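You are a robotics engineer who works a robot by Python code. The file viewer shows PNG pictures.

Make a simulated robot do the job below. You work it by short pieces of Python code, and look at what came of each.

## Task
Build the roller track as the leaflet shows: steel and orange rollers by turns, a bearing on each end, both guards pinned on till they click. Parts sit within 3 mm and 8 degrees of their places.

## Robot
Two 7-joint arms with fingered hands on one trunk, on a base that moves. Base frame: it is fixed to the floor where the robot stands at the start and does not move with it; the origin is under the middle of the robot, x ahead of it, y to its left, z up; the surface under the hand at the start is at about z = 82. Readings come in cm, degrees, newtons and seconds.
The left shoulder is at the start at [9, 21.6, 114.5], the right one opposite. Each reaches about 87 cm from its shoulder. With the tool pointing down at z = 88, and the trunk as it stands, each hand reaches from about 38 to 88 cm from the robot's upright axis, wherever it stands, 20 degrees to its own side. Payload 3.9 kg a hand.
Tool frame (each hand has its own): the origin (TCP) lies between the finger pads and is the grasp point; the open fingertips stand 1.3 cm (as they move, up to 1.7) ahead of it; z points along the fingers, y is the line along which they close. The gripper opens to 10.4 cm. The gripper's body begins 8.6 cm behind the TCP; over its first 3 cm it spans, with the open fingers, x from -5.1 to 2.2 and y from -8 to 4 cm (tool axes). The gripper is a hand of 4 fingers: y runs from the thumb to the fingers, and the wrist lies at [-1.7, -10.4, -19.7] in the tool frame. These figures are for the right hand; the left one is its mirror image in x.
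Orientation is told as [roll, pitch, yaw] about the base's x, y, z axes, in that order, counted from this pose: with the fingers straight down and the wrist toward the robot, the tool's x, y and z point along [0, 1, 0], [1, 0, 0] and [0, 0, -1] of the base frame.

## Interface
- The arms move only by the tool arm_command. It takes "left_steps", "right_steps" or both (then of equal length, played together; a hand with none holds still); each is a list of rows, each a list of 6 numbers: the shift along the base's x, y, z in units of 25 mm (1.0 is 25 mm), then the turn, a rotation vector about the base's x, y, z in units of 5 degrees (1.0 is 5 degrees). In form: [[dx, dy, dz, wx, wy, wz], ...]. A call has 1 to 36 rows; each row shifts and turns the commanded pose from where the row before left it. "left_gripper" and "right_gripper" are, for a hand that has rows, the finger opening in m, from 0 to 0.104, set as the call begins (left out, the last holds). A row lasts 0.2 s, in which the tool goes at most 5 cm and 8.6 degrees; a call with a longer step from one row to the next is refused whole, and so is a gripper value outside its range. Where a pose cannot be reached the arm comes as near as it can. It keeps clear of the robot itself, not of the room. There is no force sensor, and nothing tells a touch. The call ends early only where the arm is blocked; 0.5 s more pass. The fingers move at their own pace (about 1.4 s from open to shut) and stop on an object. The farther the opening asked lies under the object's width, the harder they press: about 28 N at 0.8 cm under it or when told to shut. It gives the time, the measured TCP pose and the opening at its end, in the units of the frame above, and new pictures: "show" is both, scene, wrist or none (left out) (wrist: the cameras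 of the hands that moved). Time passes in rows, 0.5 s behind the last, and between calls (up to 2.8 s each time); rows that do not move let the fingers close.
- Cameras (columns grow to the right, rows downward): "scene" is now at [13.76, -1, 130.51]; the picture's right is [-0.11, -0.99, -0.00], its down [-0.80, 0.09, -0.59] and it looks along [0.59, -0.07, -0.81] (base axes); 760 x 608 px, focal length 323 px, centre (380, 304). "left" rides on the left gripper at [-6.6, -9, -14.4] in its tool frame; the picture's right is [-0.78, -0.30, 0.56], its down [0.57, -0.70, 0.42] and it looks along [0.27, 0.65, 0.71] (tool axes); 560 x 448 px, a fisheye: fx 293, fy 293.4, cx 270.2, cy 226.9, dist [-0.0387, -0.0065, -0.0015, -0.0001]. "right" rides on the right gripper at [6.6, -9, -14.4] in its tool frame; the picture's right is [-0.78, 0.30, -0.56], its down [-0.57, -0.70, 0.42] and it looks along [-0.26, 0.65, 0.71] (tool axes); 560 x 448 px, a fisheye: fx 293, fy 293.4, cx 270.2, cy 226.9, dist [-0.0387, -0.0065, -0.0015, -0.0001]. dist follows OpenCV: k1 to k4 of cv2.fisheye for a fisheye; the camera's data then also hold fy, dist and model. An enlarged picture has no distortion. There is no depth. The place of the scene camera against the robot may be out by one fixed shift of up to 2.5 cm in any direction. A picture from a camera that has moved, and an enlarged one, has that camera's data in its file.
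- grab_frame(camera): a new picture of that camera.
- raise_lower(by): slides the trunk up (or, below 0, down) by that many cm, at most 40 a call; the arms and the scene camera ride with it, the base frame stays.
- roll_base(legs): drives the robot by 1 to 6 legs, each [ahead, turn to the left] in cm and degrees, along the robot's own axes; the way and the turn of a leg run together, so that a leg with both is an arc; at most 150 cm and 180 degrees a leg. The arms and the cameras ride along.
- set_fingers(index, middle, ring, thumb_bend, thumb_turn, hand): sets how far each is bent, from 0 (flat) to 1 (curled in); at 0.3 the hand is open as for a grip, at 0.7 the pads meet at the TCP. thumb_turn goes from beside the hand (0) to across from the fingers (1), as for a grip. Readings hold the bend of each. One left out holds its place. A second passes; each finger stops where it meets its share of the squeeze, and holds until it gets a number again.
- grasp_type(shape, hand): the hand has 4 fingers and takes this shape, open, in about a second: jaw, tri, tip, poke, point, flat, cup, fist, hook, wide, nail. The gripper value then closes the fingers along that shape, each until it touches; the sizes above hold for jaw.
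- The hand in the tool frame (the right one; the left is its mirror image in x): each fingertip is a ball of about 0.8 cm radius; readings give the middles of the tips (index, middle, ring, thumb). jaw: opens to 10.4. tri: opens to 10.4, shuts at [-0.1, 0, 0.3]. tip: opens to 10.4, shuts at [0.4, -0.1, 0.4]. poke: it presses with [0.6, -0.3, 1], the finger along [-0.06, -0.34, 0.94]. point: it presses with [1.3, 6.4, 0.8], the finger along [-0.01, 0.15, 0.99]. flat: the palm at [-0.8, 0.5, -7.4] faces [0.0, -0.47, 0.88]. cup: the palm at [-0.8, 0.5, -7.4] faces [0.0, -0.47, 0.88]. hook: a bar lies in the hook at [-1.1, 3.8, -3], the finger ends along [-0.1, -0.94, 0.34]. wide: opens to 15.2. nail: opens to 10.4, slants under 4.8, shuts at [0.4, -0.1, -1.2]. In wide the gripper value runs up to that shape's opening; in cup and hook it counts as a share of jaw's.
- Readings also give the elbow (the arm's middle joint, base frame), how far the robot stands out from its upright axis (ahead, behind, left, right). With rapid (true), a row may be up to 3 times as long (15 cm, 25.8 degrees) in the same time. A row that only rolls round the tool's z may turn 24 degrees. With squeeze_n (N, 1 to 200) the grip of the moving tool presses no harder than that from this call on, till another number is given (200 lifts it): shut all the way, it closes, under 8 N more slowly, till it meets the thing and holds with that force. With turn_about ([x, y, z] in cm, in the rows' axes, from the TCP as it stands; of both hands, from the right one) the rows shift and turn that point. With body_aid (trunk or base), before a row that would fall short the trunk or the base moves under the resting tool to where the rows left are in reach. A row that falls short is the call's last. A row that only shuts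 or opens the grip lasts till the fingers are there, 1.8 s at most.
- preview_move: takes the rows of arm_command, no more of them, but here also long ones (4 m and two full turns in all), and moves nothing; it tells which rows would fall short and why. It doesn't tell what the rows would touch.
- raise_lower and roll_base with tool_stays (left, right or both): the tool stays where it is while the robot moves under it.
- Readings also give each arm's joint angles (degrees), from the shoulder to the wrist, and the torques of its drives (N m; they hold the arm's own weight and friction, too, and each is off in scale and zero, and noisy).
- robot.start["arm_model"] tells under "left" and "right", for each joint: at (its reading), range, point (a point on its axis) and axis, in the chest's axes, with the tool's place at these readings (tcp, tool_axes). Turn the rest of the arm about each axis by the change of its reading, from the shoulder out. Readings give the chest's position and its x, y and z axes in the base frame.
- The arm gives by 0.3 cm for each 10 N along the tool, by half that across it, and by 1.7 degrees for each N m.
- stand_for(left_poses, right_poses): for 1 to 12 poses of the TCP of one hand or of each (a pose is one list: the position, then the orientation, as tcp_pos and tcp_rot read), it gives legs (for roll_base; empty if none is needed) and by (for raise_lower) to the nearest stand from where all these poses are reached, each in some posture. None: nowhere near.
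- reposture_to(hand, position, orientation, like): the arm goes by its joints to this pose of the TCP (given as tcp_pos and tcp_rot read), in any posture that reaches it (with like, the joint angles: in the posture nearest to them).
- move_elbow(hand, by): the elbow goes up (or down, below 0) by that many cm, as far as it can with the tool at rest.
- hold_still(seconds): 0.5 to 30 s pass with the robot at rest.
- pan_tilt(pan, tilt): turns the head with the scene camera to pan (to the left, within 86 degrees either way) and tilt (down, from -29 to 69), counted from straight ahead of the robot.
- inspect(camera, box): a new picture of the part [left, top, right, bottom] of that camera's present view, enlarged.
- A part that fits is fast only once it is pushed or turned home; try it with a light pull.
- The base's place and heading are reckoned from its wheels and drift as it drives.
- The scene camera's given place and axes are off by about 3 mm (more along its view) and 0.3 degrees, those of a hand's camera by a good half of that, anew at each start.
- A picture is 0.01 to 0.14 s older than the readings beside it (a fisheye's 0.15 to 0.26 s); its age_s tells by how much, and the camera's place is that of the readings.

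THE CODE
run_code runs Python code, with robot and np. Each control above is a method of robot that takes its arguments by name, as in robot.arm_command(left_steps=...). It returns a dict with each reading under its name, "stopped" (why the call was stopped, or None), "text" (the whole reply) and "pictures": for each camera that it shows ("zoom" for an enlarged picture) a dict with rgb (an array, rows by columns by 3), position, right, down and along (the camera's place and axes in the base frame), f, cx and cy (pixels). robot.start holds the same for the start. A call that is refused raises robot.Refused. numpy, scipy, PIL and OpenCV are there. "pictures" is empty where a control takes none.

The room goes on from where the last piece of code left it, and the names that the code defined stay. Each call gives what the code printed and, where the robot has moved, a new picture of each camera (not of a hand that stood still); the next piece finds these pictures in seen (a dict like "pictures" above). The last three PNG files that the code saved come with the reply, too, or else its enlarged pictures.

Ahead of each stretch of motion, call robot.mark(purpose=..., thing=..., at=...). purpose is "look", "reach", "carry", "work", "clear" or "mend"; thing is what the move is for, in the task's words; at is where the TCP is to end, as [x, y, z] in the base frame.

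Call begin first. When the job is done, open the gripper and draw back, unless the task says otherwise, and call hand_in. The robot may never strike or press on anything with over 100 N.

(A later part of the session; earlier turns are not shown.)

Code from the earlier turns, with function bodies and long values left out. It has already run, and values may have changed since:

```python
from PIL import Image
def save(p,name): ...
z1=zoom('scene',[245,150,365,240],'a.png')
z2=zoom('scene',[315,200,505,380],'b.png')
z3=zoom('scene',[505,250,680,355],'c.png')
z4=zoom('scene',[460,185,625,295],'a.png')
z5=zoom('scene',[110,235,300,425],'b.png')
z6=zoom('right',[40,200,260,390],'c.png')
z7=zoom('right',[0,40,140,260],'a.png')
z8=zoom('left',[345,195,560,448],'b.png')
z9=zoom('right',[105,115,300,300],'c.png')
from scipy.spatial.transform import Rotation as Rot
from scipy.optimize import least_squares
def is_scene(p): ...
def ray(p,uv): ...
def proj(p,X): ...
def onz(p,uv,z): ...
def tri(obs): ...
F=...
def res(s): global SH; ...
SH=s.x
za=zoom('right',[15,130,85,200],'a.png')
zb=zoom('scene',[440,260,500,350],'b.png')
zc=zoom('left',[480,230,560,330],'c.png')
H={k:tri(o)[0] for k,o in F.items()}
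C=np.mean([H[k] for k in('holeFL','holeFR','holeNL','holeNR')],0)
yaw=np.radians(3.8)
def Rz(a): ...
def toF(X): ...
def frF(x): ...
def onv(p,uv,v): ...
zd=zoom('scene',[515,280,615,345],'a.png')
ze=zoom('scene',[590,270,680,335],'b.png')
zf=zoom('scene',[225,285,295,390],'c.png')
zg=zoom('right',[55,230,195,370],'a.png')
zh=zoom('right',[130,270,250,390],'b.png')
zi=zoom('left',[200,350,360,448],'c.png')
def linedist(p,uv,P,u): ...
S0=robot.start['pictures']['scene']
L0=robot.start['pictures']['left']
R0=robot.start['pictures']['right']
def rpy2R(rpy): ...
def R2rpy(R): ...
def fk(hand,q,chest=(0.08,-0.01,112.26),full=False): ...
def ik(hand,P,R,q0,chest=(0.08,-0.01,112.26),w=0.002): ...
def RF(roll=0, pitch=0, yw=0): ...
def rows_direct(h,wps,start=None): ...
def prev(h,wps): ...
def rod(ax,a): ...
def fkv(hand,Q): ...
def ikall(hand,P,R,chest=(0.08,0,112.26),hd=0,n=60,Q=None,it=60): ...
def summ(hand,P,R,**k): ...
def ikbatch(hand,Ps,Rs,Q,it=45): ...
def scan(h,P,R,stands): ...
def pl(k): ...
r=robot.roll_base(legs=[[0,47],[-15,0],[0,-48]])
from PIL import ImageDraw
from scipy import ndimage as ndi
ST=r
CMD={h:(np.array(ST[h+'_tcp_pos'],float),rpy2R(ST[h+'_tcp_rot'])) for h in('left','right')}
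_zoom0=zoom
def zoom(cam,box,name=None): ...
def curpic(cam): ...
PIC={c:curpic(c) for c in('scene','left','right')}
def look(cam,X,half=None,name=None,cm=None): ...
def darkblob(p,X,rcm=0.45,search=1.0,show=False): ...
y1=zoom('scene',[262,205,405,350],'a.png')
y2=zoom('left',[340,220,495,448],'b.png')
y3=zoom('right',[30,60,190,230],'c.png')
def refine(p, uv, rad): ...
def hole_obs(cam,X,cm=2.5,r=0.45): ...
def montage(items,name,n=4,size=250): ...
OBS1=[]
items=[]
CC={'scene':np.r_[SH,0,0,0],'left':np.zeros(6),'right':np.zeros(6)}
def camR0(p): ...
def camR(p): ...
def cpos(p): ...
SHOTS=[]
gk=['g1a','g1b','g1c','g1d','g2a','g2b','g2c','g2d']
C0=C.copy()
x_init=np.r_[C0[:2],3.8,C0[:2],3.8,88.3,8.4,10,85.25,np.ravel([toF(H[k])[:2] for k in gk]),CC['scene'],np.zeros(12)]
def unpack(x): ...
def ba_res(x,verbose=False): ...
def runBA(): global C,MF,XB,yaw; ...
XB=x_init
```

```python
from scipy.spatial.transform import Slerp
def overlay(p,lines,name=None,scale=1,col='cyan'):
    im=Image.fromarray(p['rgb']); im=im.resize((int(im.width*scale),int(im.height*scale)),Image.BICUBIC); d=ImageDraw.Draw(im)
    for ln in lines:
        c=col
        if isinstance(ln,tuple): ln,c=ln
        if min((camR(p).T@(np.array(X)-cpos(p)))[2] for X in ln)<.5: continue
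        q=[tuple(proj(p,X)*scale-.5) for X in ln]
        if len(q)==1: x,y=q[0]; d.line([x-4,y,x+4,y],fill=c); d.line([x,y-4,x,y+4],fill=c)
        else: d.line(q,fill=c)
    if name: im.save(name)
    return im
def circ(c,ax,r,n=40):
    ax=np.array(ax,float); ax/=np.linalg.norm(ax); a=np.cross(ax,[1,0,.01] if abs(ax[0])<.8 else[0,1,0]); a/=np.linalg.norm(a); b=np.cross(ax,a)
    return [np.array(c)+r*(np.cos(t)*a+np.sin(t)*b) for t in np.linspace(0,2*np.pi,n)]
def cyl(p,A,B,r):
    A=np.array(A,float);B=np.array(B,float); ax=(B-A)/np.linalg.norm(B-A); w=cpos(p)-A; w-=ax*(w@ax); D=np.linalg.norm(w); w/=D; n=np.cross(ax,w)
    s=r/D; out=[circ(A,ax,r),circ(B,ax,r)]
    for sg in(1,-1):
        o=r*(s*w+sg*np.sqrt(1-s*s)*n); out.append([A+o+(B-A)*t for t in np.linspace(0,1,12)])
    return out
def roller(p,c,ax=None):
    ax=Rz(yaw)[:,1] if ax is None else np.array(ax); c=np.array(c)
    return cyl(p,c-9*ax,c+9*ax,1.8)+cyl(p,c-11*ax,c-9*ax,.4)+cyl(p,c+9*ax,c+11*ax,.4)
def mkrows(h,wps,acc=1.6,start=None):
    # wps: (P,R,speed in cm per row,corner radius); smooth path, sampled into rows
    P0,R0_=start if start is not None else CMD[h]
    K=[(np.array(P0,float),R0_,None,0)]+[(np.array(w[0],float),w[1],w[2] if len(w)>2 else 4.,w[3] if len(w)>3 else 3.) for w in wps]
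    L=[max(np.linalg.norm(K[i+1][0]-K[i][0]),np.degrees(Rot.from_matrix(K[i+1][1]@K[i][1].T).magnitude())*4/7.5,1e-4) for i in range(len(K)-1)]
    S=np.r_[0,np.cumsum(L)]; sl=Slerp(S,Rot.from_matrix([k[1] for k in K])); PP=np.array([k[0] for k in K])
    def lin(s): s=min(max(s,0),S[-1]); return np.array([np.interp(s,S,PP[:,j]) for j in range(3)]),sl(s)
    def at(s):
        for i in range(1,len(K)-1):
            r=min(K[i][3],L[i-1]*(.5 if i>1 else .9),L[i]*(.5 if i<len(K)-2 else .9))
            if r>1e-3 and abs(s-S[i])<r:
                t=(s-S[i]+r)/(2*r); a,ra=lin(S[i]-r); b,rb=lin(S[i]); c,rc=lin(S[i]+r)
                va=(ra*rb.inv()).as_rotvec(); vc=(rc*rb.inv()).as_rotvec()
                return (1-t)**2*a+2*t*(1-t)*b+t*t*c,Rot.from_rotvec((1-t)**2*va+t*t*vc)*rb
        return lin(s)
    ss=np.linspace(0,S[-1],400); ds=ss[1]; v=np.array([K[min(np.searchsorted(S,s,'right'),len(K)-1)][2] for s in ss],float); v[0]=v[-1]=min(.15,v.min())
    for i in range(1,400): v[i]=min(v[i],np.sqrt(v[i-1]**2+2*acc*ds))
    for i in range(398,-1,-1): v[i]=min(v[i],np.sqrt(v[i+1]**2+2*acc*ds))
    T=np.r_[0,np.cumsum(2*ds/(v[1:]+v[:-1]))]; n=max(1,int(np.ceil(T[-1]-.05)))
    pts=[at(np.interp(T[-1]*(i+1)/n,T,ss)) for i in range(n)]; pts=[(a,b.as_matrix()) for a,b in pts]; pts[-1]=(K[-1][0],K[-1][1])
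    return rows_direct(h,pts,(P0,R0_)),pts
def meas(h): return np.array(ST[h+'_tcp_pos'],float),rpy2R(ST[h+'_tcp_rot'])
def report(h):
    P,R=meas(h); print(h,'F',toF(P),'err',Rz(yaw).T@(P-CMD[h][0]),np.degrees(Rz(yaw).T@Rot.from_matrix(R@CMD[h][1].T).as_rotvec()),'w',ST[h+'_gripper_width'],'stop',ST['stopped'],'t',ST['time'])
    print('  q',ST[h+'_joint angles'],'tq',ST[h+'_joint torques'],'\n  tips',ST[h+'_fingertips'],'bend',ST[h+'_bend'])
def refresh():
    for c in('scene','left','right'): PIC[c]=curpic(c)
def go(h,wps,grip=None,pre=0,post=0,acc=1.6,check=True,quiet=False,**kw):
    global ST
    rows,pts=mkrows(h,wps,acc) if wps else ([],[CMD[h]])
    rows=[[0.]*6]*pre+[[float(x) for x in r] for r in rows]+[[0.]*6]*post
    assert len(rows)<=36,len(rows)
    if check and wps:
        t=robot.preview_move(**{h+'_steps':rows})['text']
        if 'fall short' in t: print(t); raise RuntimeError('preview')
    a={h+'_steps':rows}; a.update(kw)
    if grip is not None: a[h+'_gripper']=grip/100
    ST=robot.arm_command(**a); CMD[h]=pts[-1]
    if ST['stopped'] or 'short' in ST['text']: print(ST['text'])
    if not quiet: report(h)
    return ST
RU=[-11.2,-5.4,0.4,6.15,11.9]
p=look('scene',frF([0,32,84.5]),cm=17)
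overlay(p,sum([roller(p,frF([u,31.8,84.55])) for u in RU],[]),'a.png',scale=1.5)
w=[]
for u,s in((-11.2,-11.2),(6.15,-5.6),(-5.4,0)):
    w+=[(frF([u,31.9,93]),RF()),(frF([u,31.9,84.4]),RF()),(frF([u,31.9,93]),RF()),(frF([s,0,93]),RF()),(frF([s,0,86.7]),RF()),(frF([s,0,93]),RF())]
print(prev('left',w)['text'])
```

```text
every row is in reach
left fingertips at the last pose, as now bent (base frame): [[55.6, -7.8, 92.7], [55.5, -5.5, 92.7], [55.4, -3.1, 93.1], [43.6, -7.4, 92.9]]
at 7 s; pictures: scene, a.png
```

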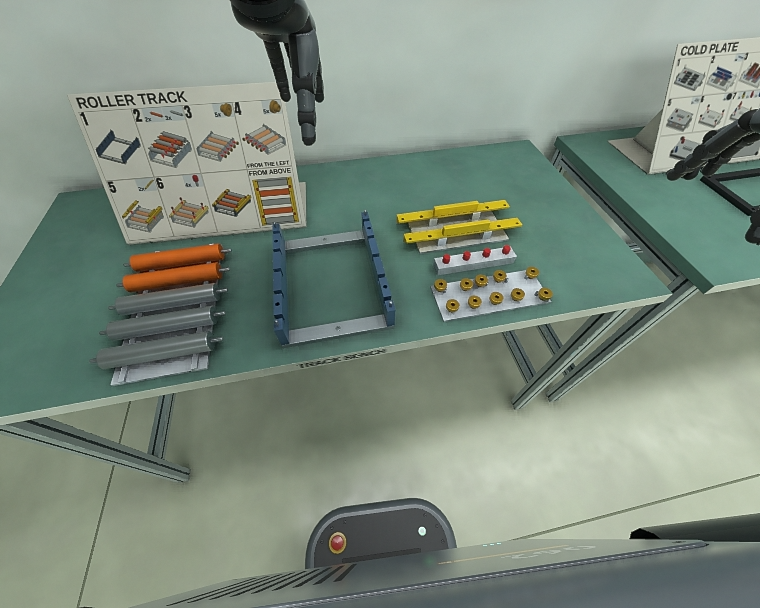

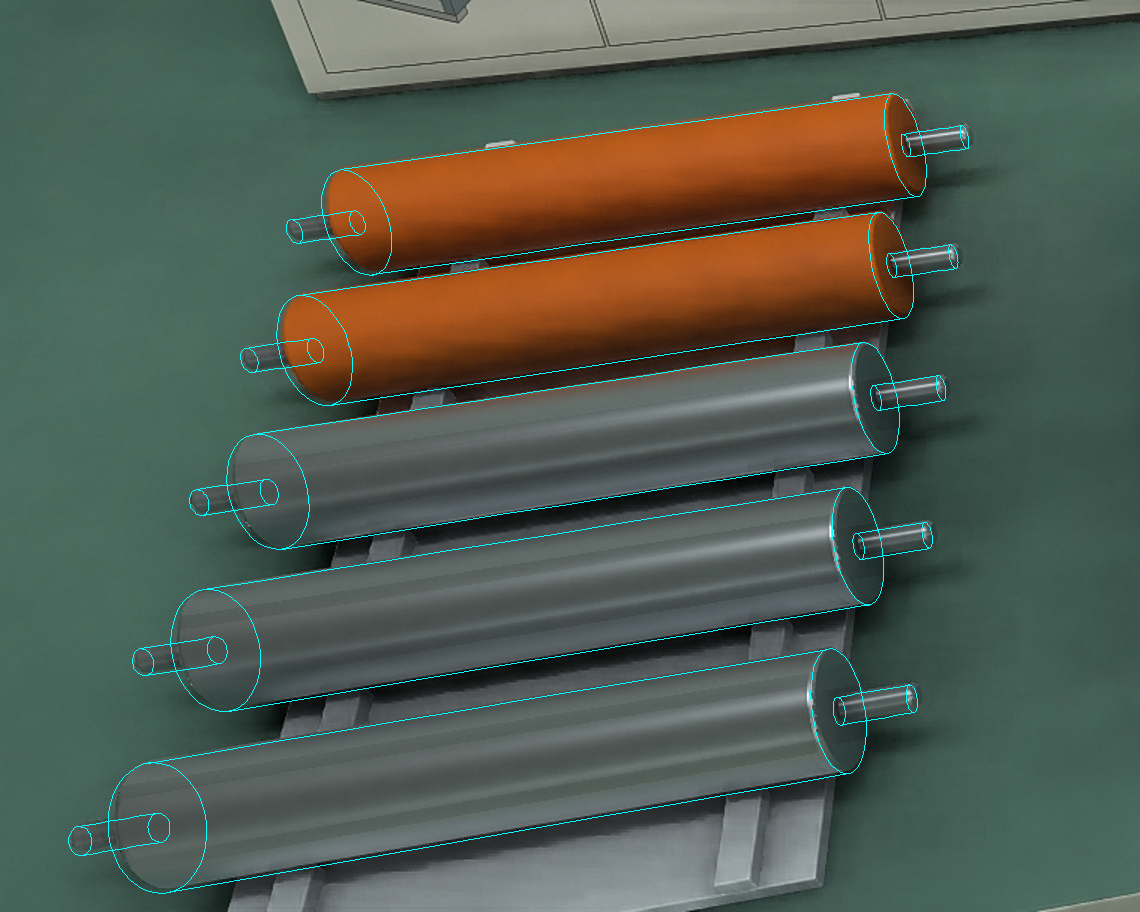

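```python
robot.mark(purpose='reach',thing='first steel roller',at=frF([-11.2,31.4,84.9]).tolist())
go('left',[(frF([-11.2,31.4,97]),RF(),4.5,6),(frF([-11.2,31.4,89.5]),RF(),3)],grip=4.3)
refresh()
p=look('left',frF([-5,24,84.5]),cm=12)
overlay(p,sum([roller(p,frF([u,31.8,84.55])) for u in RU],[]),'a.png',scale=1.5)
p=look('scene',frF([-10,31,89]),cm=9,name='b.png')
```

```text
left F [-11.16  31.13  89.51] err [ 0.04 -0.27  0.01] [-0.  -0.2 -0. ] w 4.29 stop None t 10.4
  q [56.7, 110.2, -80.2, 122.0, -118.2, 32.5, -126.5] tq [5.45, 6.55, 6.58, -2.91, 0.19, -0.4, 0.11] 
  tips [[-0.79, 2.9, 0.45], [1.14, 2.92, 0.38], [3.09, 3.02, -0.02], [0.07, -3.03, 0.2]] bend [0.54, 0.53, 0.53, 0.52, 1.0]
at 10 s; pictures: scene, left, a.png, b.png
```

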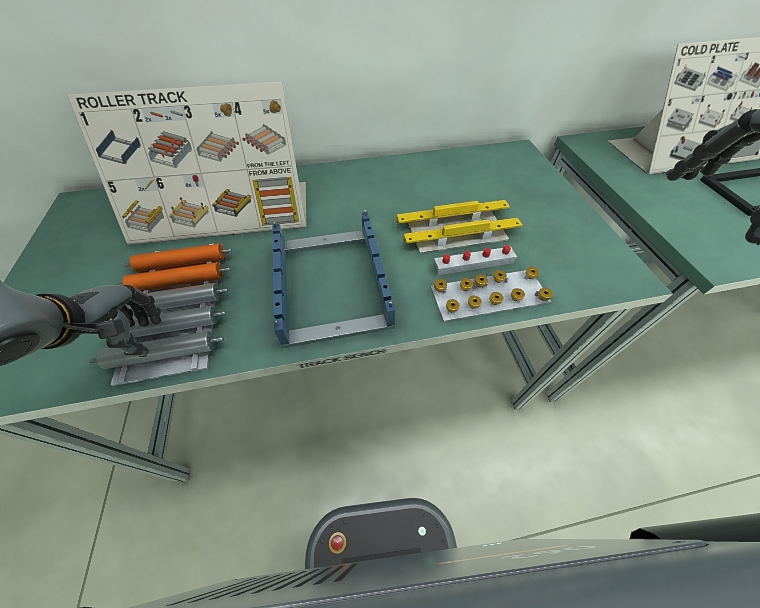

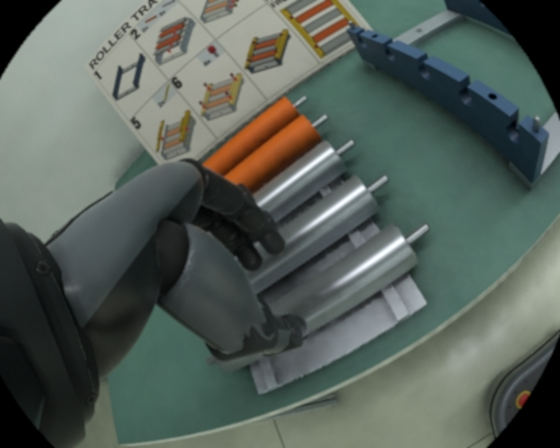

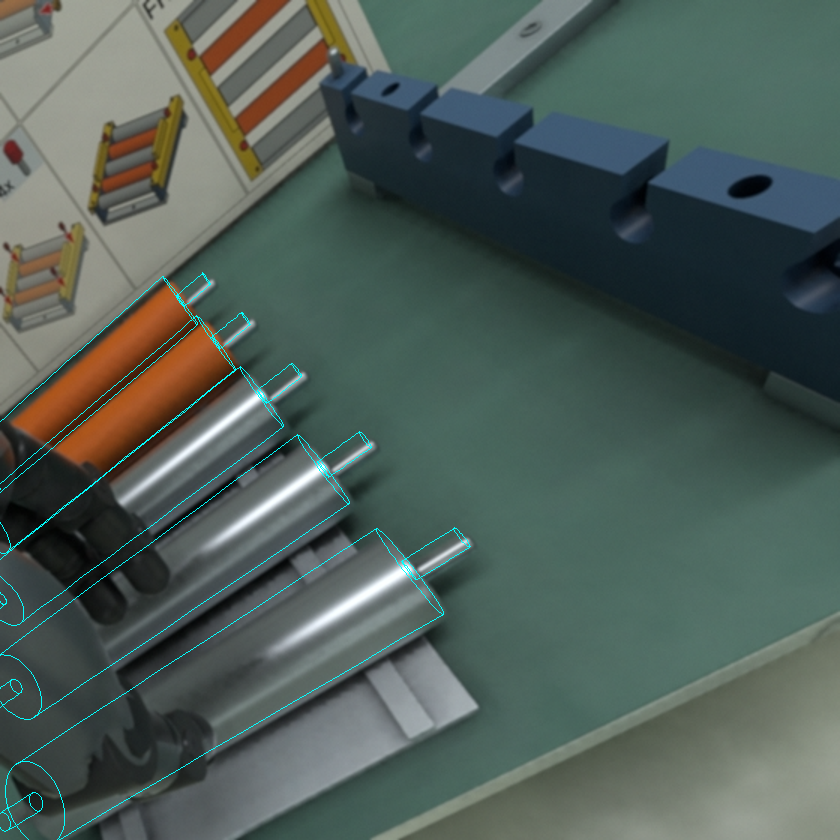

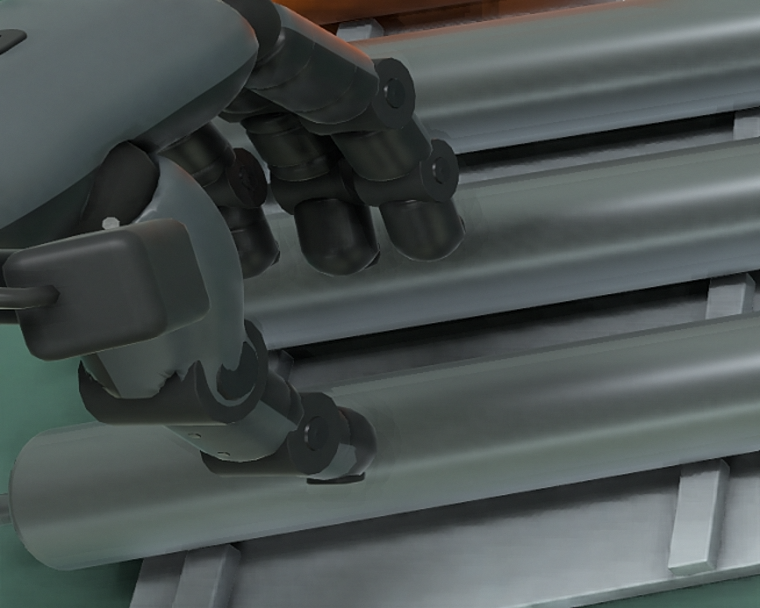

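```python
CT={}
for h,p in(('left',L0),('right',R0)):
    P=np.array(robot.start[h+'_tcp_pos']); R=rpy2R(robot.start[h+'_tcp_rot'])
    CT[h]=(R.T@(np.array(p['position'])-P),R.T@camR0(p)); print(CT[h])
def tcp_of(p):
    t,Rc=CT[p['_cam']]; R=camR0(p)@Rc.T; return np.array(p['position'])-R@t,R
print(toF(tcp_of(PIC['left'])[0]),R2rpy(tcp_of(PIC['left'])[1]))
print(robot.grab_frame(camera='left').keys())
def addshot(cam,keys,name='a.png'):
    obs=[];items=[]
    for k in keys:
        X=frF(MF[k]); uv=proj(PIC[cam],X)
        if not(8<uv[0]<PIC[cam]['rgb'].shape[1]-8 and 8<uv[1]<PIC[cam]['rgb'].shape[0]-6): continue
        p,o,uv,rad=hole_obs(cam,X,r=.45 if k[-1] not in'ad' else .35)
        items.append((p,[(o,'red'),(uv,'cyan')],uv,rad*3))
        if o is not None: obs.append((k,p,o+.5))
    montage(items,name,n=4,size=200); print([o[0] for o in obs]); return obs
ob=addshot('left',['holeFL','holeNL','holeFR','holeNR'])
pa=look('left',frF([-11.2,21.5,84.5]),cm=2.5); pb=look('left',frF([11.9,21.5,84.5]),cm=3); pc=look('scene',frF([-11.2,21.5,84.5]),cm=2.5); pd=look('scene',frF([11.9,21.5,84.5]),cm=2.5)
ims=[overlay(p,roller(p,frF([u,31.8,84.55]))).resize((560,560*p['rgb'].shape[0]//p['rgb'].shape[1])) for p,u in((pa,-11.2),(pb,11.9),(pc,-11.2),(pd,11.9))]
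def tile(ims,name,n=2):
    w=max(i.width for i in ims);h=max(i.height for i in ims); M=Image.new('RGB',(w*min(n,len(ims)),h*((len(ims)+n-1)//n)))
    for i,im in enumerate(ims): M.paste(im,(w*(i%n),h*(i//n)))
    M.save(name)
tile(ims,'b.png')
```

```text
(array([ -6.62,  -8.84, -14.58]), array([[-0.78,  0.57,  0.27],
       [-0.3 , -0.7 ,  0.65],
       [ 0.56,  0.42,  0.71]]))
(array([  6.54,  -9.1 , -14.48]), array([[-0.78, -0.57, -0.26],
       [ 0.3 , -0.7 ,  0.65],
       [-0.56,  0.43,  0.71]]))
[-11.11  31.11  89.28] [-0.17 -0.25  3.89]
dict_keys(['stopped', 'text', 'taken', 'pictures'])
['holeFL', 'holeNL']
at 10 s; pictures: a.png, b.png
```

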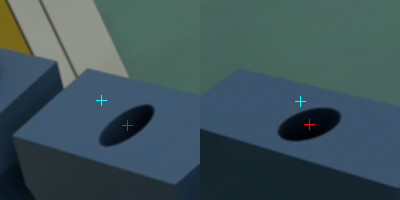

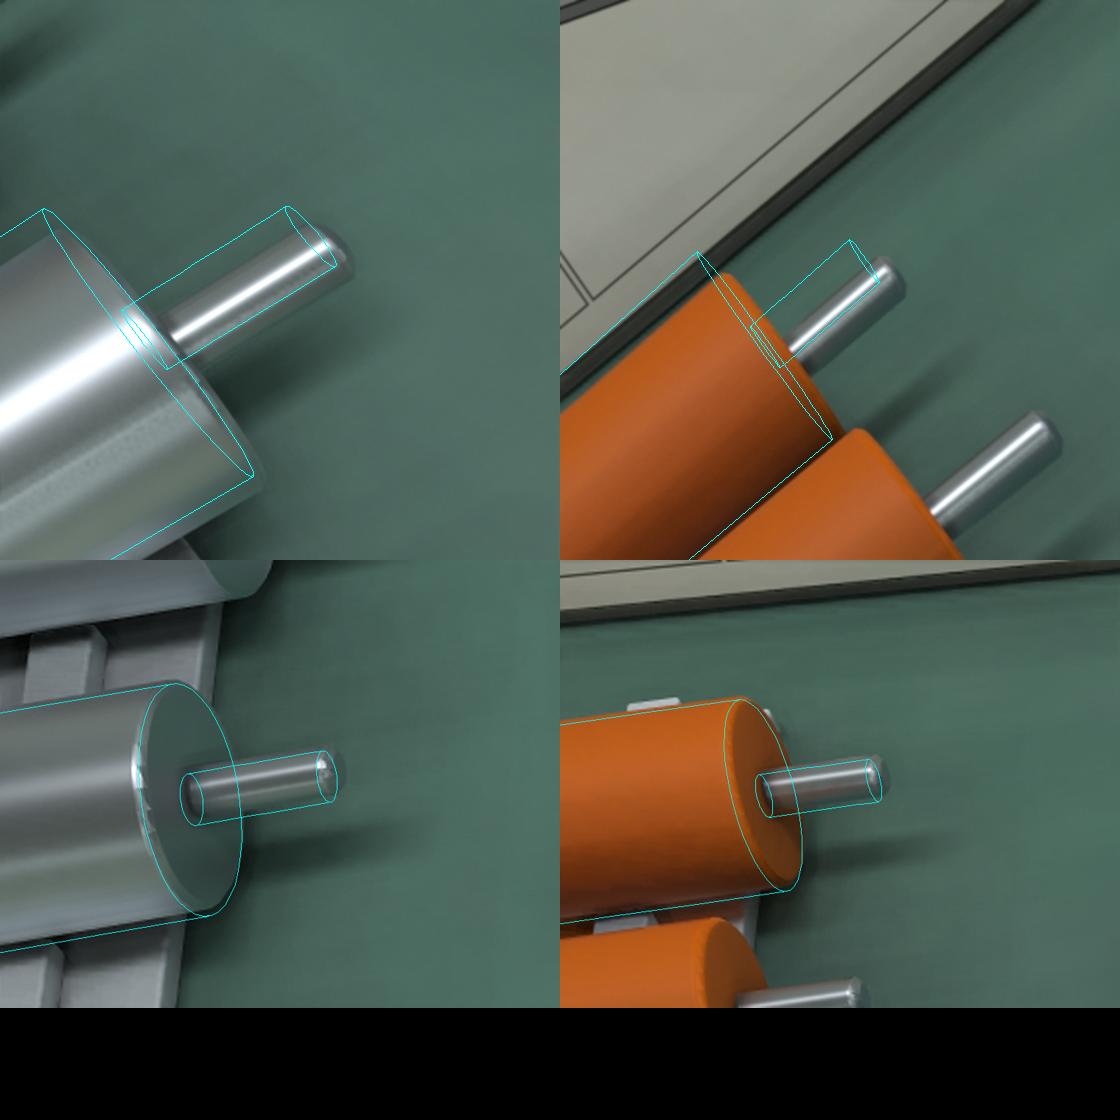

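```python
SHOTS.append((1,ob))
def ba_res(x,verbose=False):
    M=unpack(x); CC['scene']=x[26:32]; CC['left']=x[32:38]; CC['right']=x[38:44]; out=[]
    for j,(ep,obs) in enumerate(SHOTS):
        d=x[44+6*j:50+6*j]; e=x[3*ep:3*ep+3]; o=[]; Re=Rz(np.radians(e[2]))
        for k,p,uv in obs:
            p['_d']=d; X=Re@M[k]+[e[0],e[1],0]
            oo,dd=ray(p,uv); o+=list(np.cross(X-oo,dd))
            del p['_d']
        if verbose and obs: print(ep,obs[0][1]['_cam'],len(obs),'rms',np.sqrt(np.mean(np.square(o))*3).round(3),d)
        out+=list(np.array(o)/.015)+list(d[:3]/.08)+list(d[3:]/.07)
    out+=list(x[26:29]/2)+list(x[29:32]/.2)+list(x[32:35]/.12)+list(x[35:38]/.12)+list(x[38:41]/.12)+list(x[41:44]/.12)
    out+=[(x[7]-8.4)/.01,(x[8]-10)/.01]
    return np.array(out)
runBA()
for p in(pa,pb): p['_d']=XB[-6:]
for p in(pc,pd): p['_d']=XB[44+6:50+6]
s=760/560
for o in([(pa,(337,249)),(pc,(337*s,214*s))],[(pb,(333,272)),(pd,(322*s,217*s))]):
    X,e=tri(o); print(toF(X),e)
print(toF(CMD['left'][0]),toF(meas('left')[0]))
```

```text
0 scene 12 rms 0.003 [-0.02 -0.05 -0.    0.01  0.01 -0.02]
1 scene 12 rms 0.003 [ 0.02  0.05 -0.    0.01 -0.    0.04]
0 left 4 rms 0.01 [-0.01 -0.   -0.25 -0.02  0.02 -0.08]
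1 left 12 rms 0.003 [-0.02 -0.07 -0.01  0.01  0.03 -0.09]
0 right 11 rms 0.007 [ 0.03  0.06  0.01 -0.03  0.01  0.06]
1 right 11 rms 0.006 [-0.03 -0.12 -0.    0.04 -0.01 -0.03]
1 left 2 rms 0.015 [ 0.03  0.14  0.29 -0.   -0.03  0.18]
frame [49.75 -7.16  3.79 49.68 -6.88  4.09 88.3   8.4  10.   85.2 ] 
 {'scene': array([ 0.63,  0.7 , -1.77, -0.12, -0.23, -0.03]), 'left': array([-0.06,  0.05,  0.03,  0.02,  0.11,  0.05]), 'right': array([ 0.09,  0.03,  0.03,  0.06, -0.08, -0.04])}
[-11.22  20.82  84.36] [0.05, 0.05]
[11.88 20.83 84.45] [0.02, 0.02]
[-11.26  31.36  89.5 ] [-11.22  31.09  89.51]
at 10 s; pictures: none, as the robot has not moved
```

```python
go('left',[(frF([-11.22,31.5,84.55]),RF(),1.5)])
refresh()
look('left',frF([-11.2,31.5,84.5]),cm=5,name='a.png')
look('scene',frF([-10,31,85.5]),cm=5.5,name='b.png')
print(toF(tcp_of(PIC['left'])[0]))
```

```text
left F [-11.34  31.52  85.11] err [-0.12  0.02  0.56] [ 0.   -1.1   0.01] w 4.22 stop None t 11.8
  q [52.5, 104.7, -81.1, 119.5, -130.5, 30.5, -116.5] tq [4.06, 6.24, 5.55, -3.86, -0.18, -0.13, 0.07] 
  tips [[-0.79, 2.9, 0.45], [1.14, 2.41, 0.36], [3.09, 3.02, -0.02], [0.07, -3.03, 0.2]] bend [0.54, 0.58, 0.53, 0.52, 1.0]
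[-11.21  31.45  84.95]
at 12 s; pictures: scene, left, a.png, b.png
```

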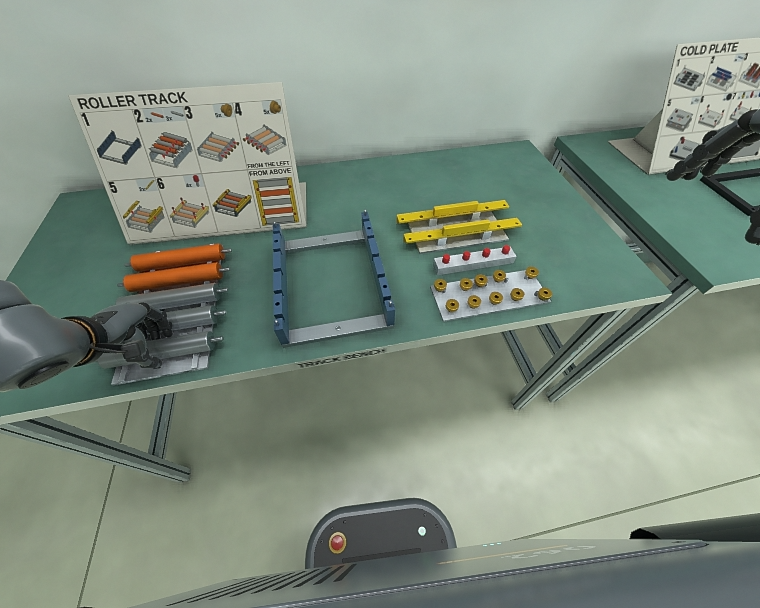

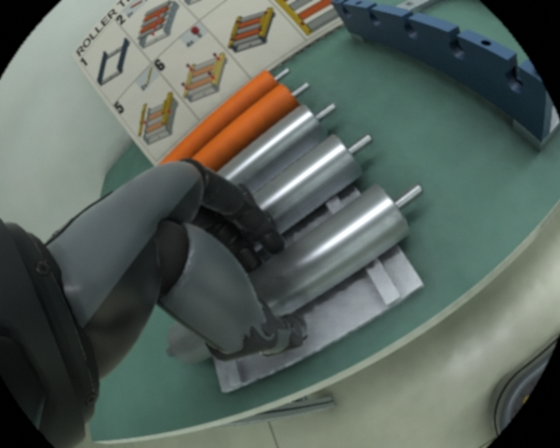

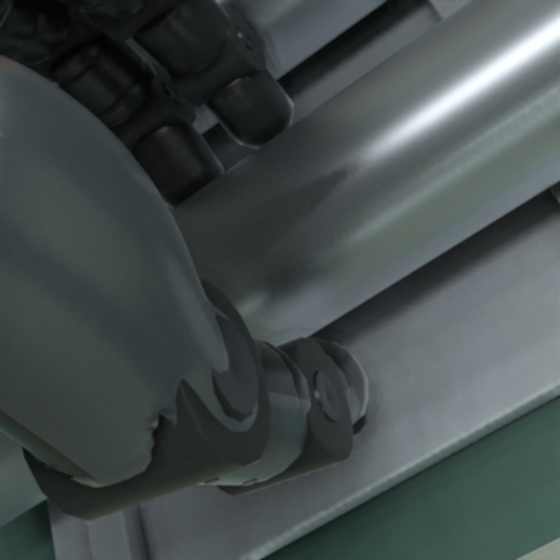

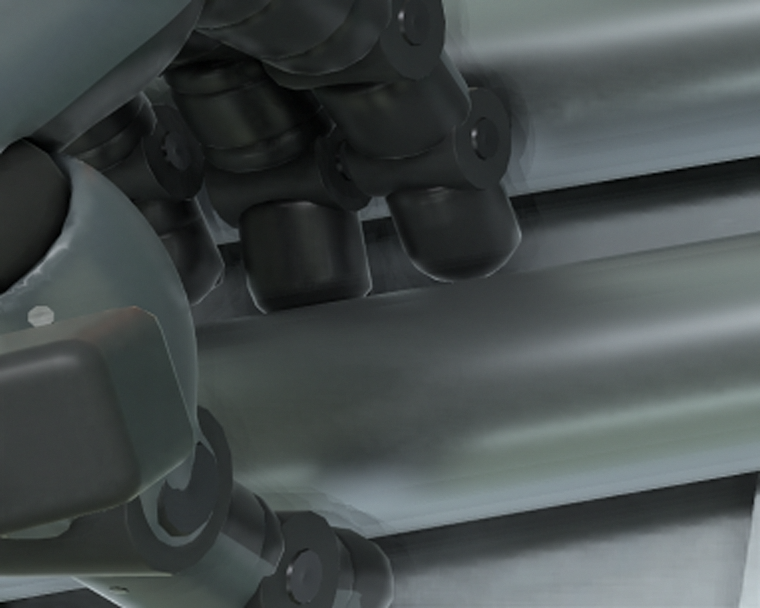

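```python
pa=look('left',frF([-11.2,31.5,86.5]),cm=5.5,name='a.png')
pb=look('scene',frF([-11.5,31,87]),cm=6.5,name='b.png')
```

```text
at 12 s; pictures: a.png, b.png
```

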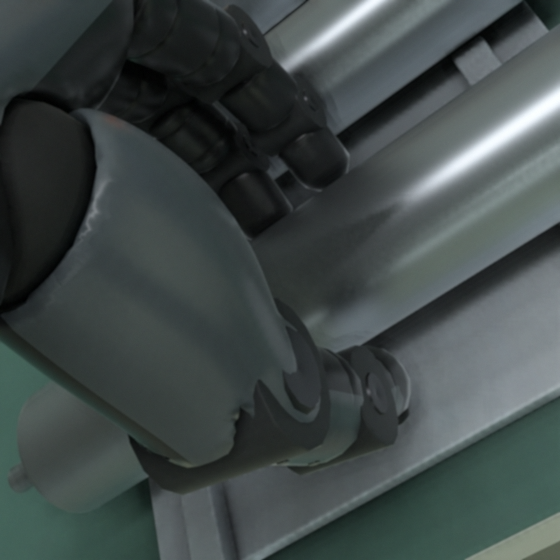

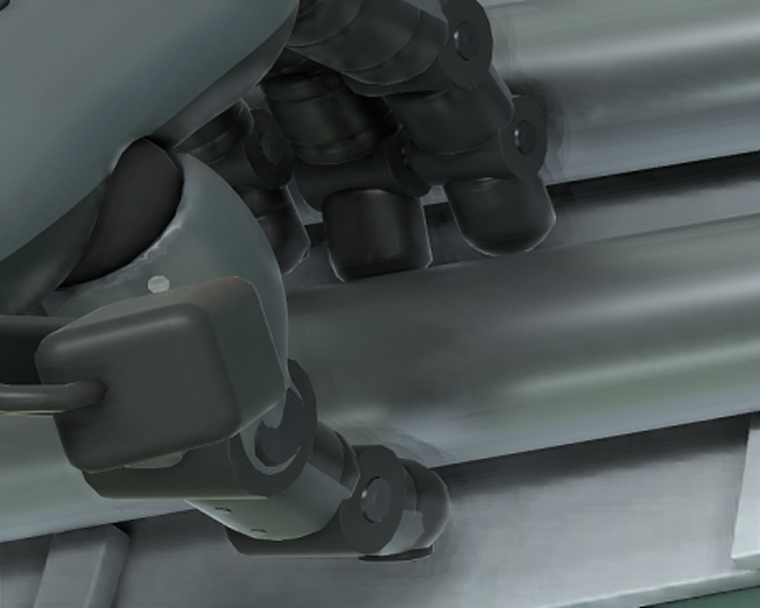

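```python
def ontool(p,uv,h,x):
    P,R=meas(h); o,d=ray(p,uv); o=R.T@(o-P); d=R.T@d; return o+d*(x-o[0])/d[0]
P,R=meas('left')
for n,a,b,x in(('iDIP',(311,103),(524,135),-1.8),('iPIP',(250,38),(464,40),-2.1),('tIP',(376,393),(374,498),-.85),('tMP',(302,385),(280,430),-1.05)):
    X,e=tri([(pa,a),(pb,b)]); print(n,R.T@(X-P),e,ontool(pa,a,'left',x),ontool(pb,b,'left',x))
robot.mark(purpose='reach',thing='first steel roller',at=CMD['left'][0].tolist())
go('left',[],grip=0,post=1,squeeze_n=25)
refresh()
look('scene',frF([-11.5,31,87]),cm=6.5,name='b.png')
```

```text
iDIP [-1.84  3.76 -0.92] [0.02, 0.02] [-1.8   3.85 -0.85] [-1.8   3.8  -0.83]
iPIP [-2.03  4.15 -3.49] [0.05, 0.05] [-2.1   3.9  -3.75] [-2.1   4.09 -3.52]
tIP [-0.83 -3.64 -1.34] [0.02, 0.02] [-0.85 -3.63 -1.36] [-0.85 -3.69 -1.4 ]
tMP [-1.48 -4.38 -5.06] [0.06, 0.06] [-1.05 -4.1  -4.38] [-1.05 -3.9  -4.36]
left F [-11.13  31.44  85.06] err [ 0.09 -0.06  0.51] [ 0.1  -0.8  -0.09] w 2.87 stop None t 13.2
  q [52.5, 104.7, -81.1, 119.3, -130.0, 30.5, -117.1] tq [4.42, 6.33, 4.78, -3.12, 0.13, -0.13, 0.01] 
  tips [[-0.92, 2.21, 0.42], [1.12, 2.19, 0.28], [3.15, 2.16, 0.03], [-0.01, -2.28, 0.2]] bend [0.59, 0.59, 0.59, 0.6, 1.0]
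at 13 s; pictures: scene, left, b.png
```

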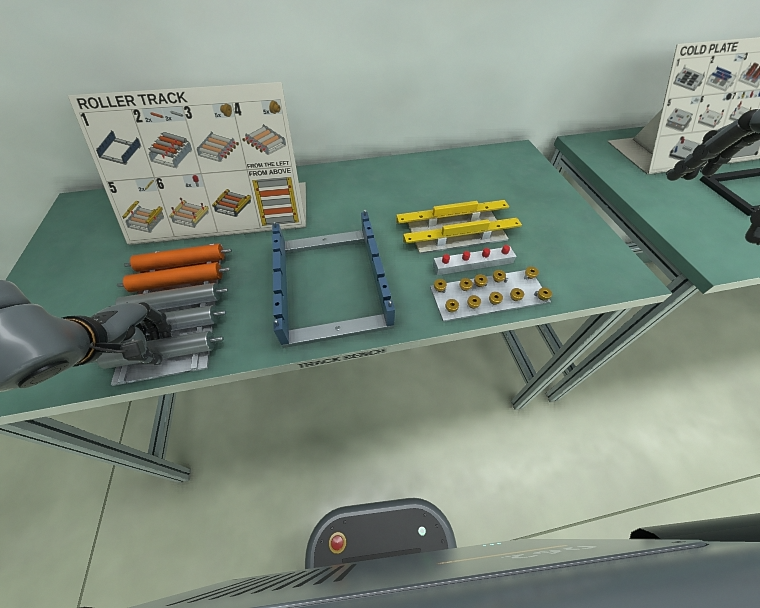

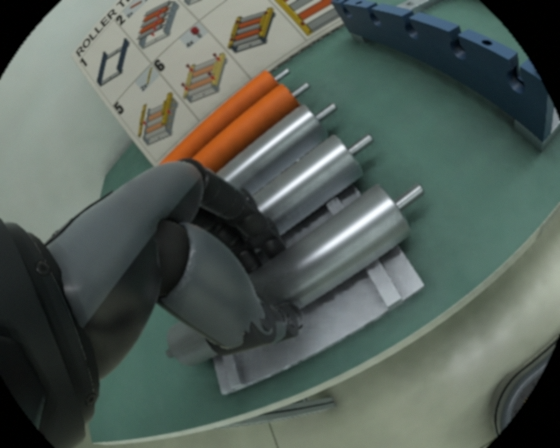

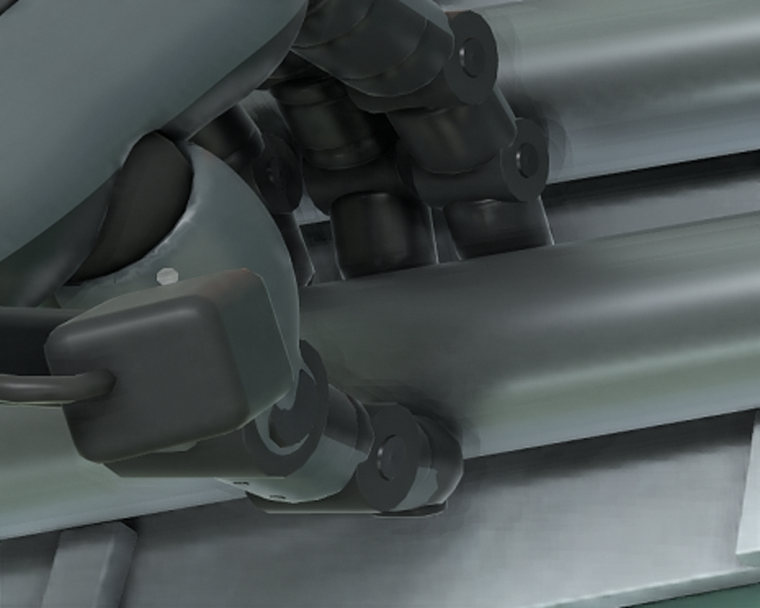

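```python
robot.mark(purpose='carry',thing='first steel roller',at=frF([11.2,-.4,87.3]).tolist())
go('left',[(frF([-11.22,31.5,86.5]),RF(),1),(frF([-11.22,31.5,92]),RF(),2.5)])
refresh()
def tool2w(h,x): P,R=meas(h); return P+R@np.array(x,float)
c=tool2w('left',[.4,0,.8])
pa=look('left',tool2w('left',[-8,0,.8]),cm=5); pb=look('scene',c,cm=10.5)
overlay(pa,roller(pa,c),'a.png',1.5); overlay(pb,roller(pb,c),'b.png',1.5)
```

```text
left F [-11.18  31.73  92.06] err [0.04 0.23 0.06] [ 0.   -0.1   0.01] w 2.72 stop None t 14.8
  q [56.4, 113.7, -77.2, 122.8, -111.5, 33.1, -132.2] tq [5.96, 7.05, 7.96, -3.08, 0.29, -0.61, 0.1] 
  tips [[-0.9, 2.33, 0.31], [1.13, 2.23, 0.19], [3.11, 2.11, -0.09], [-0.02, -2.33, 0.32]] bend [0.59, 0.59, 0.6, 0.6, 1.0]
at 15 s; pictures: scene, left, a.png, b.png
```

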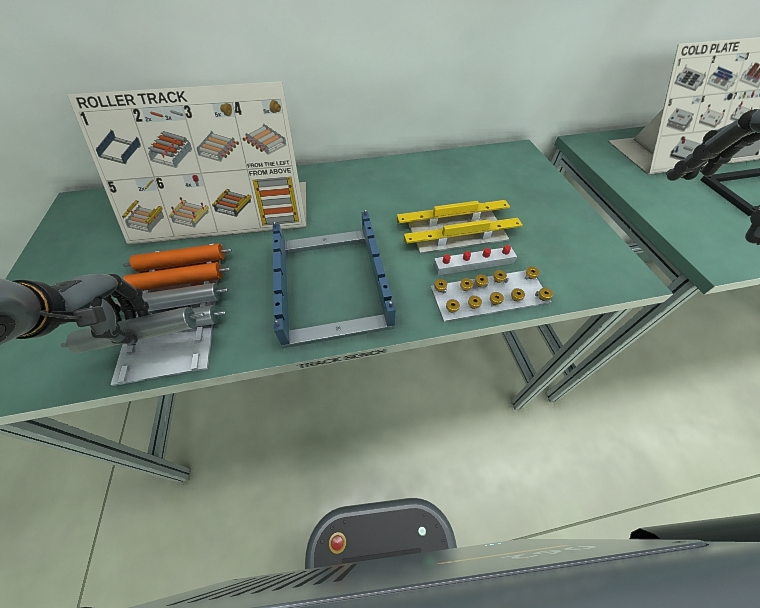

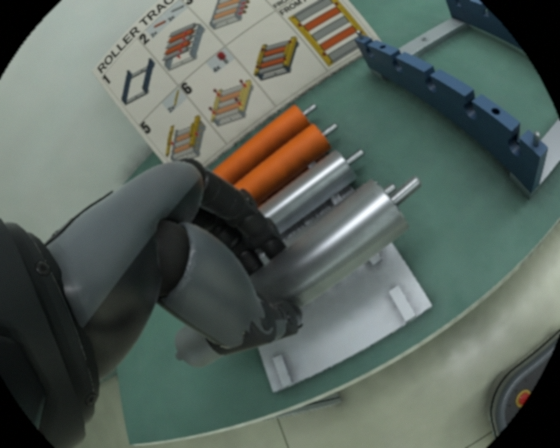

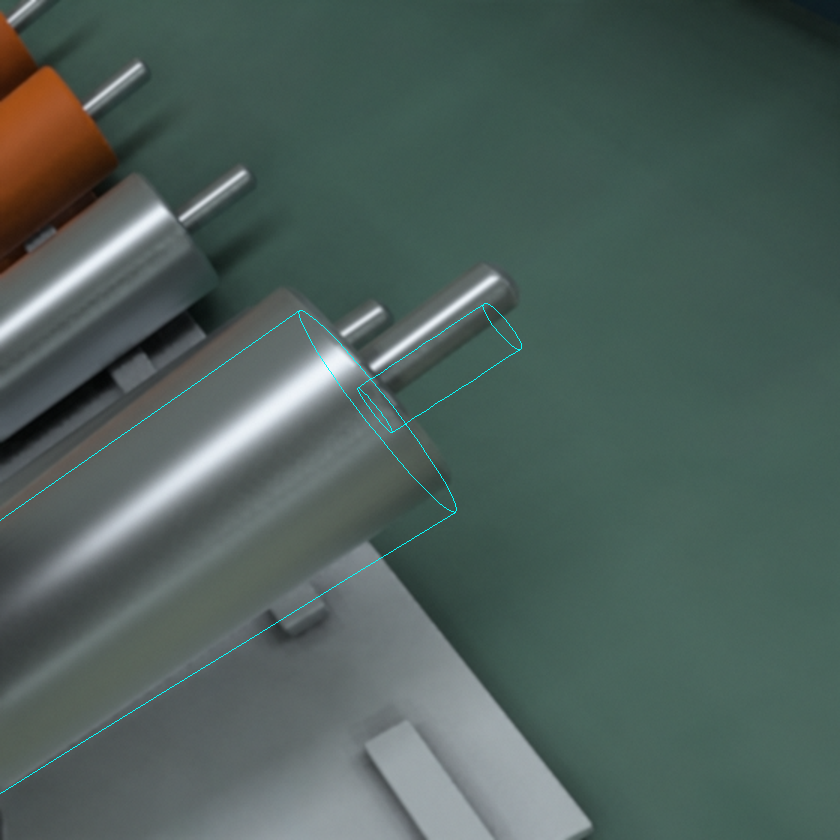

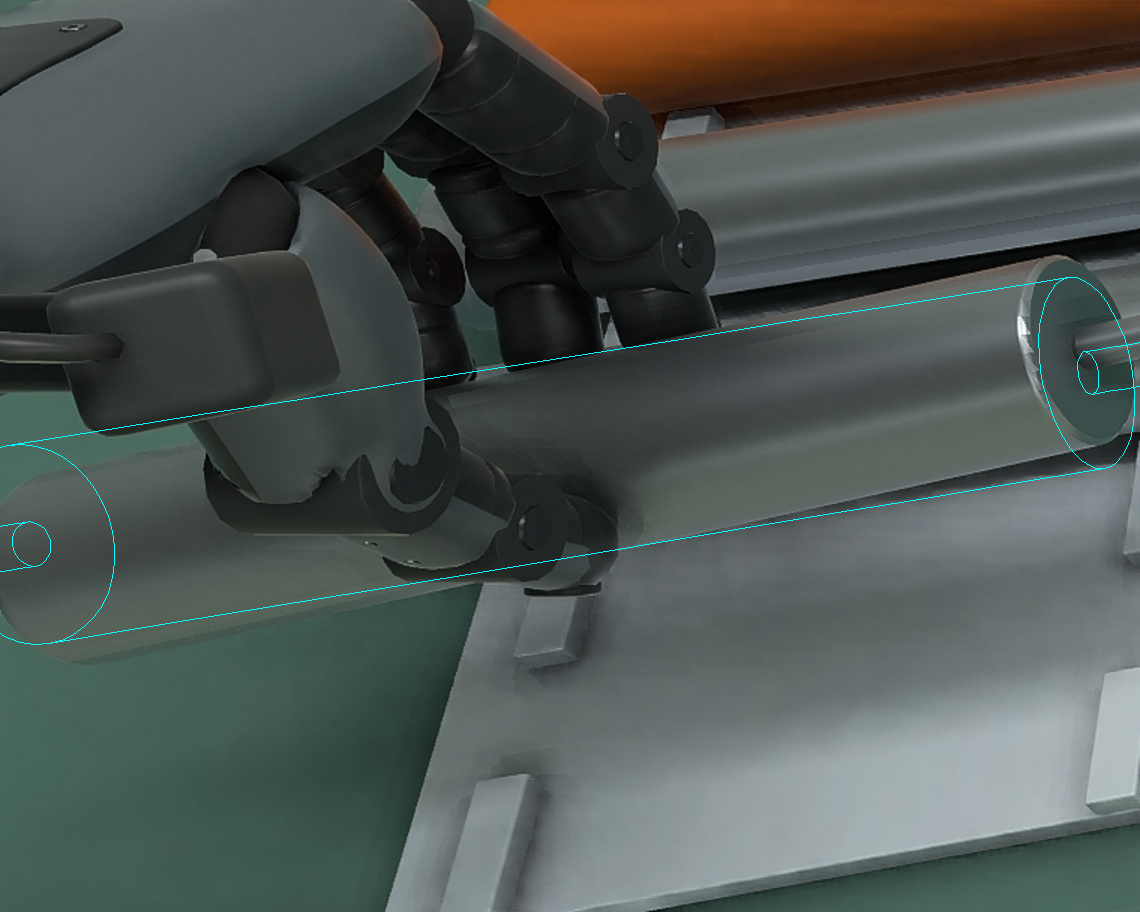

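```python
def projv(p,X):
    c=(np.array(X)-cpos(p))@camR(p); return np.c_[p['cx']+p['f']*c[:,0]/c[:,2],p['cy']+p['f']*c[:,1]/c[:,2]],c[:,2]
def gradimg(p,s=1.2):
    if '_g' not in p:
        im=np.sqrt(p['rgb'].astype(float)+5)*16
        p['_g']=[(ndi.gaussian_filter(im[...,k],s,order=(0,1)),ndi.gaussian_filter(im[...,k],s,order=(1,0))) for k in range(3)]
    return p['_g']
def sil(p,c,ax,r,ts):
    w=cpos(p)-c; w=w-ax*(w@ax); D=np.linalg.norm(w); w/=D; n=np.cross(ax,w); s=r/D; X=[];T=[]
    for sg in(1,-1):
        o=r*(s*w+sg*np.sqrt(1-s*s)*n)
        for t in ts: X.append(c+o+ax*t); T.append(ax)
    return X,T
def arc(p,c,ax,r,a0,a1,n=8):
    # points of the circle round ax; angle 0 faces the camera
    w=cpos(p)-c; w=w-ax*(w@ax); w/=np.linalg.norm(w); b=np.cross(ax,w); A=np.radians(np.linspace(a0,a1,n))
    return [c+r*(np.cos(a)*w+np.sin(a)*b) for a in A],[-np.sin(a)*w+np.cos(a)*b for a in A]
def edgefit(model,x0,pics,searches=(.35,.2,.1,.06),prior=None,minG=1.2):
    x=np.array(x0,float)
    for sr in searches:
        data=[]
        for p in pics:
            X,T=model(p,x); X=np.array(X);T=np.array(T); uv,z=projv(p,X); u2,_=projv(p,X+.02*T); t=u2-uv; t/=np.linalg.norm(t,axis=1,keepdims=True); n=np.c_[-t[:,1],t[:,0]]
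            sc=np.linalg.norm(projv(p,X+.02*np.cross(T,(X-cpos(p))/np.linalg.norm(X-cpos(p),axis=1,keepdims=True)))[0]-uv,axis=1)/.02
            Hh,W=p['rgb'].shape[:2]; s=np.linspace(-sr,sr,41)
            Q=uv[:,None]+n[:,None]*(s[None,:,None]*sc[:,None,None]); G=0
            for gx,gy in gradimg(p):
                co=[Q[...,1]-.5,Q[...,0]-.5]; G=G+(ndi.map_coordinates(gx,co,order=1)*n[:,:1]+ndi.map_coordinates(gy,co,order=1)*n[:,1:])**2
            G=np.sqrt(G/3); j=(G*np.exp(-(s/sr)**2*.5)).argmax(1); i=np.arange(len(X))
            ok=(z>1)&(uv[:,0]>3)&(uv[:,1]>3)&(uv[:,0]<W-3)&(uv[:,1]<Hh-3)&(G[i,j]>minG)&(j>0)&(j<40)
            data.append((p,Q[i,j],n,sc,ok))
        def f(x):
            o=[(((projv(p,np.array(model(p,x)[0]))[0]-q)*n).sum(1)/sc)[ok] for p,q,n,sc,ok in data]
            return np.concatenate(o+([prior(x)] if prior else []))
        s_=least_squares(f,x,loss='cauchy',f_scale=max(sr/5,.015)); x=s_.x
    r=np.abs(f(x)); print('fit n',len(r),'median',np.median(r).round(3),'inliers',(r<.04).mean().round(2))
    return x
def axis_of(x): return Rz(yaw+np.radians(x[3]))@np.array([0,np.cos(np.radians(x[4])),np.sin(np.radians(x[4]))])
def roller_model(p,x):
    c=frF(x[:3]); ax=axis_of(x); X=[];T=[]
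    parts=[sil(p,c,ax,1.8,np.r_[np.linspace(-8.6,-3.5,10),np.linspace(4.5,8.6,8)]),sil(p,c,ax,.4,np.r_[np.linspace(-10.8,-9.5,6),np.linspace(9.5,10.8,4)])]
    for sg in(1,-1):
        e=c+sg*9*ax; facing=(cpos(p)-e)@ax*sg>0
        parts.append(arc(p,e-sg*.03*ax,ax,1.75,130,230,6) if facing else arc(p,e-sg*.05*ax,ax,1.76,-55,55,6))
    for a,b in parts: X+=a;T+=b
    return X,T
def fitroller(x0,cams=('left','scene'),name='a.png',searches=(.35,.2,.1,.06),fix=None):
    c=frF(x0[:3]); ax=axis_of(x0); pics=[]
    for cam in cams:
        for t,cm in((-7.5,4.5),(7.5,4.5)):
            if cam=='left' and t>0: cm=4
            uv=proj(PIC[cam],c+t*ax)
            if 5<uv[0]<PIC[cam]['rgb'].shape[1]-5 and 5<uv[1]<PIC[cam]['rgb'].shape[0]-5:
                p=look(cam,c+t*ax,cm=cm)
                if cam in DD: p['_d']=DD[cam]
                pics.append(p)
    x=edgefit(roller_model,x0,pics,searches)
    ims=[overlay(p,roller(p,frF(x[:3]),axis_of(x))) for p in pics]; tile([i.resize((560,560*i.height//i.width)) for i in ims],name)
    print('roller in F',x); return x
DD={}
x=fitroller(np.r_[toF(tool2w('left',[.5,0,.8])),3,0],searches=(.5,.3,.2,.1,.06))
print(toF(meas('left')[0]))
```

```text
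fit n 90 median 0.007 inliers 0.97
roller in F [-11.14  31.99  91.12   0.95  -4.06]
[-11.18  31.73  92.06]
at 15 s; pictures: a.png
```

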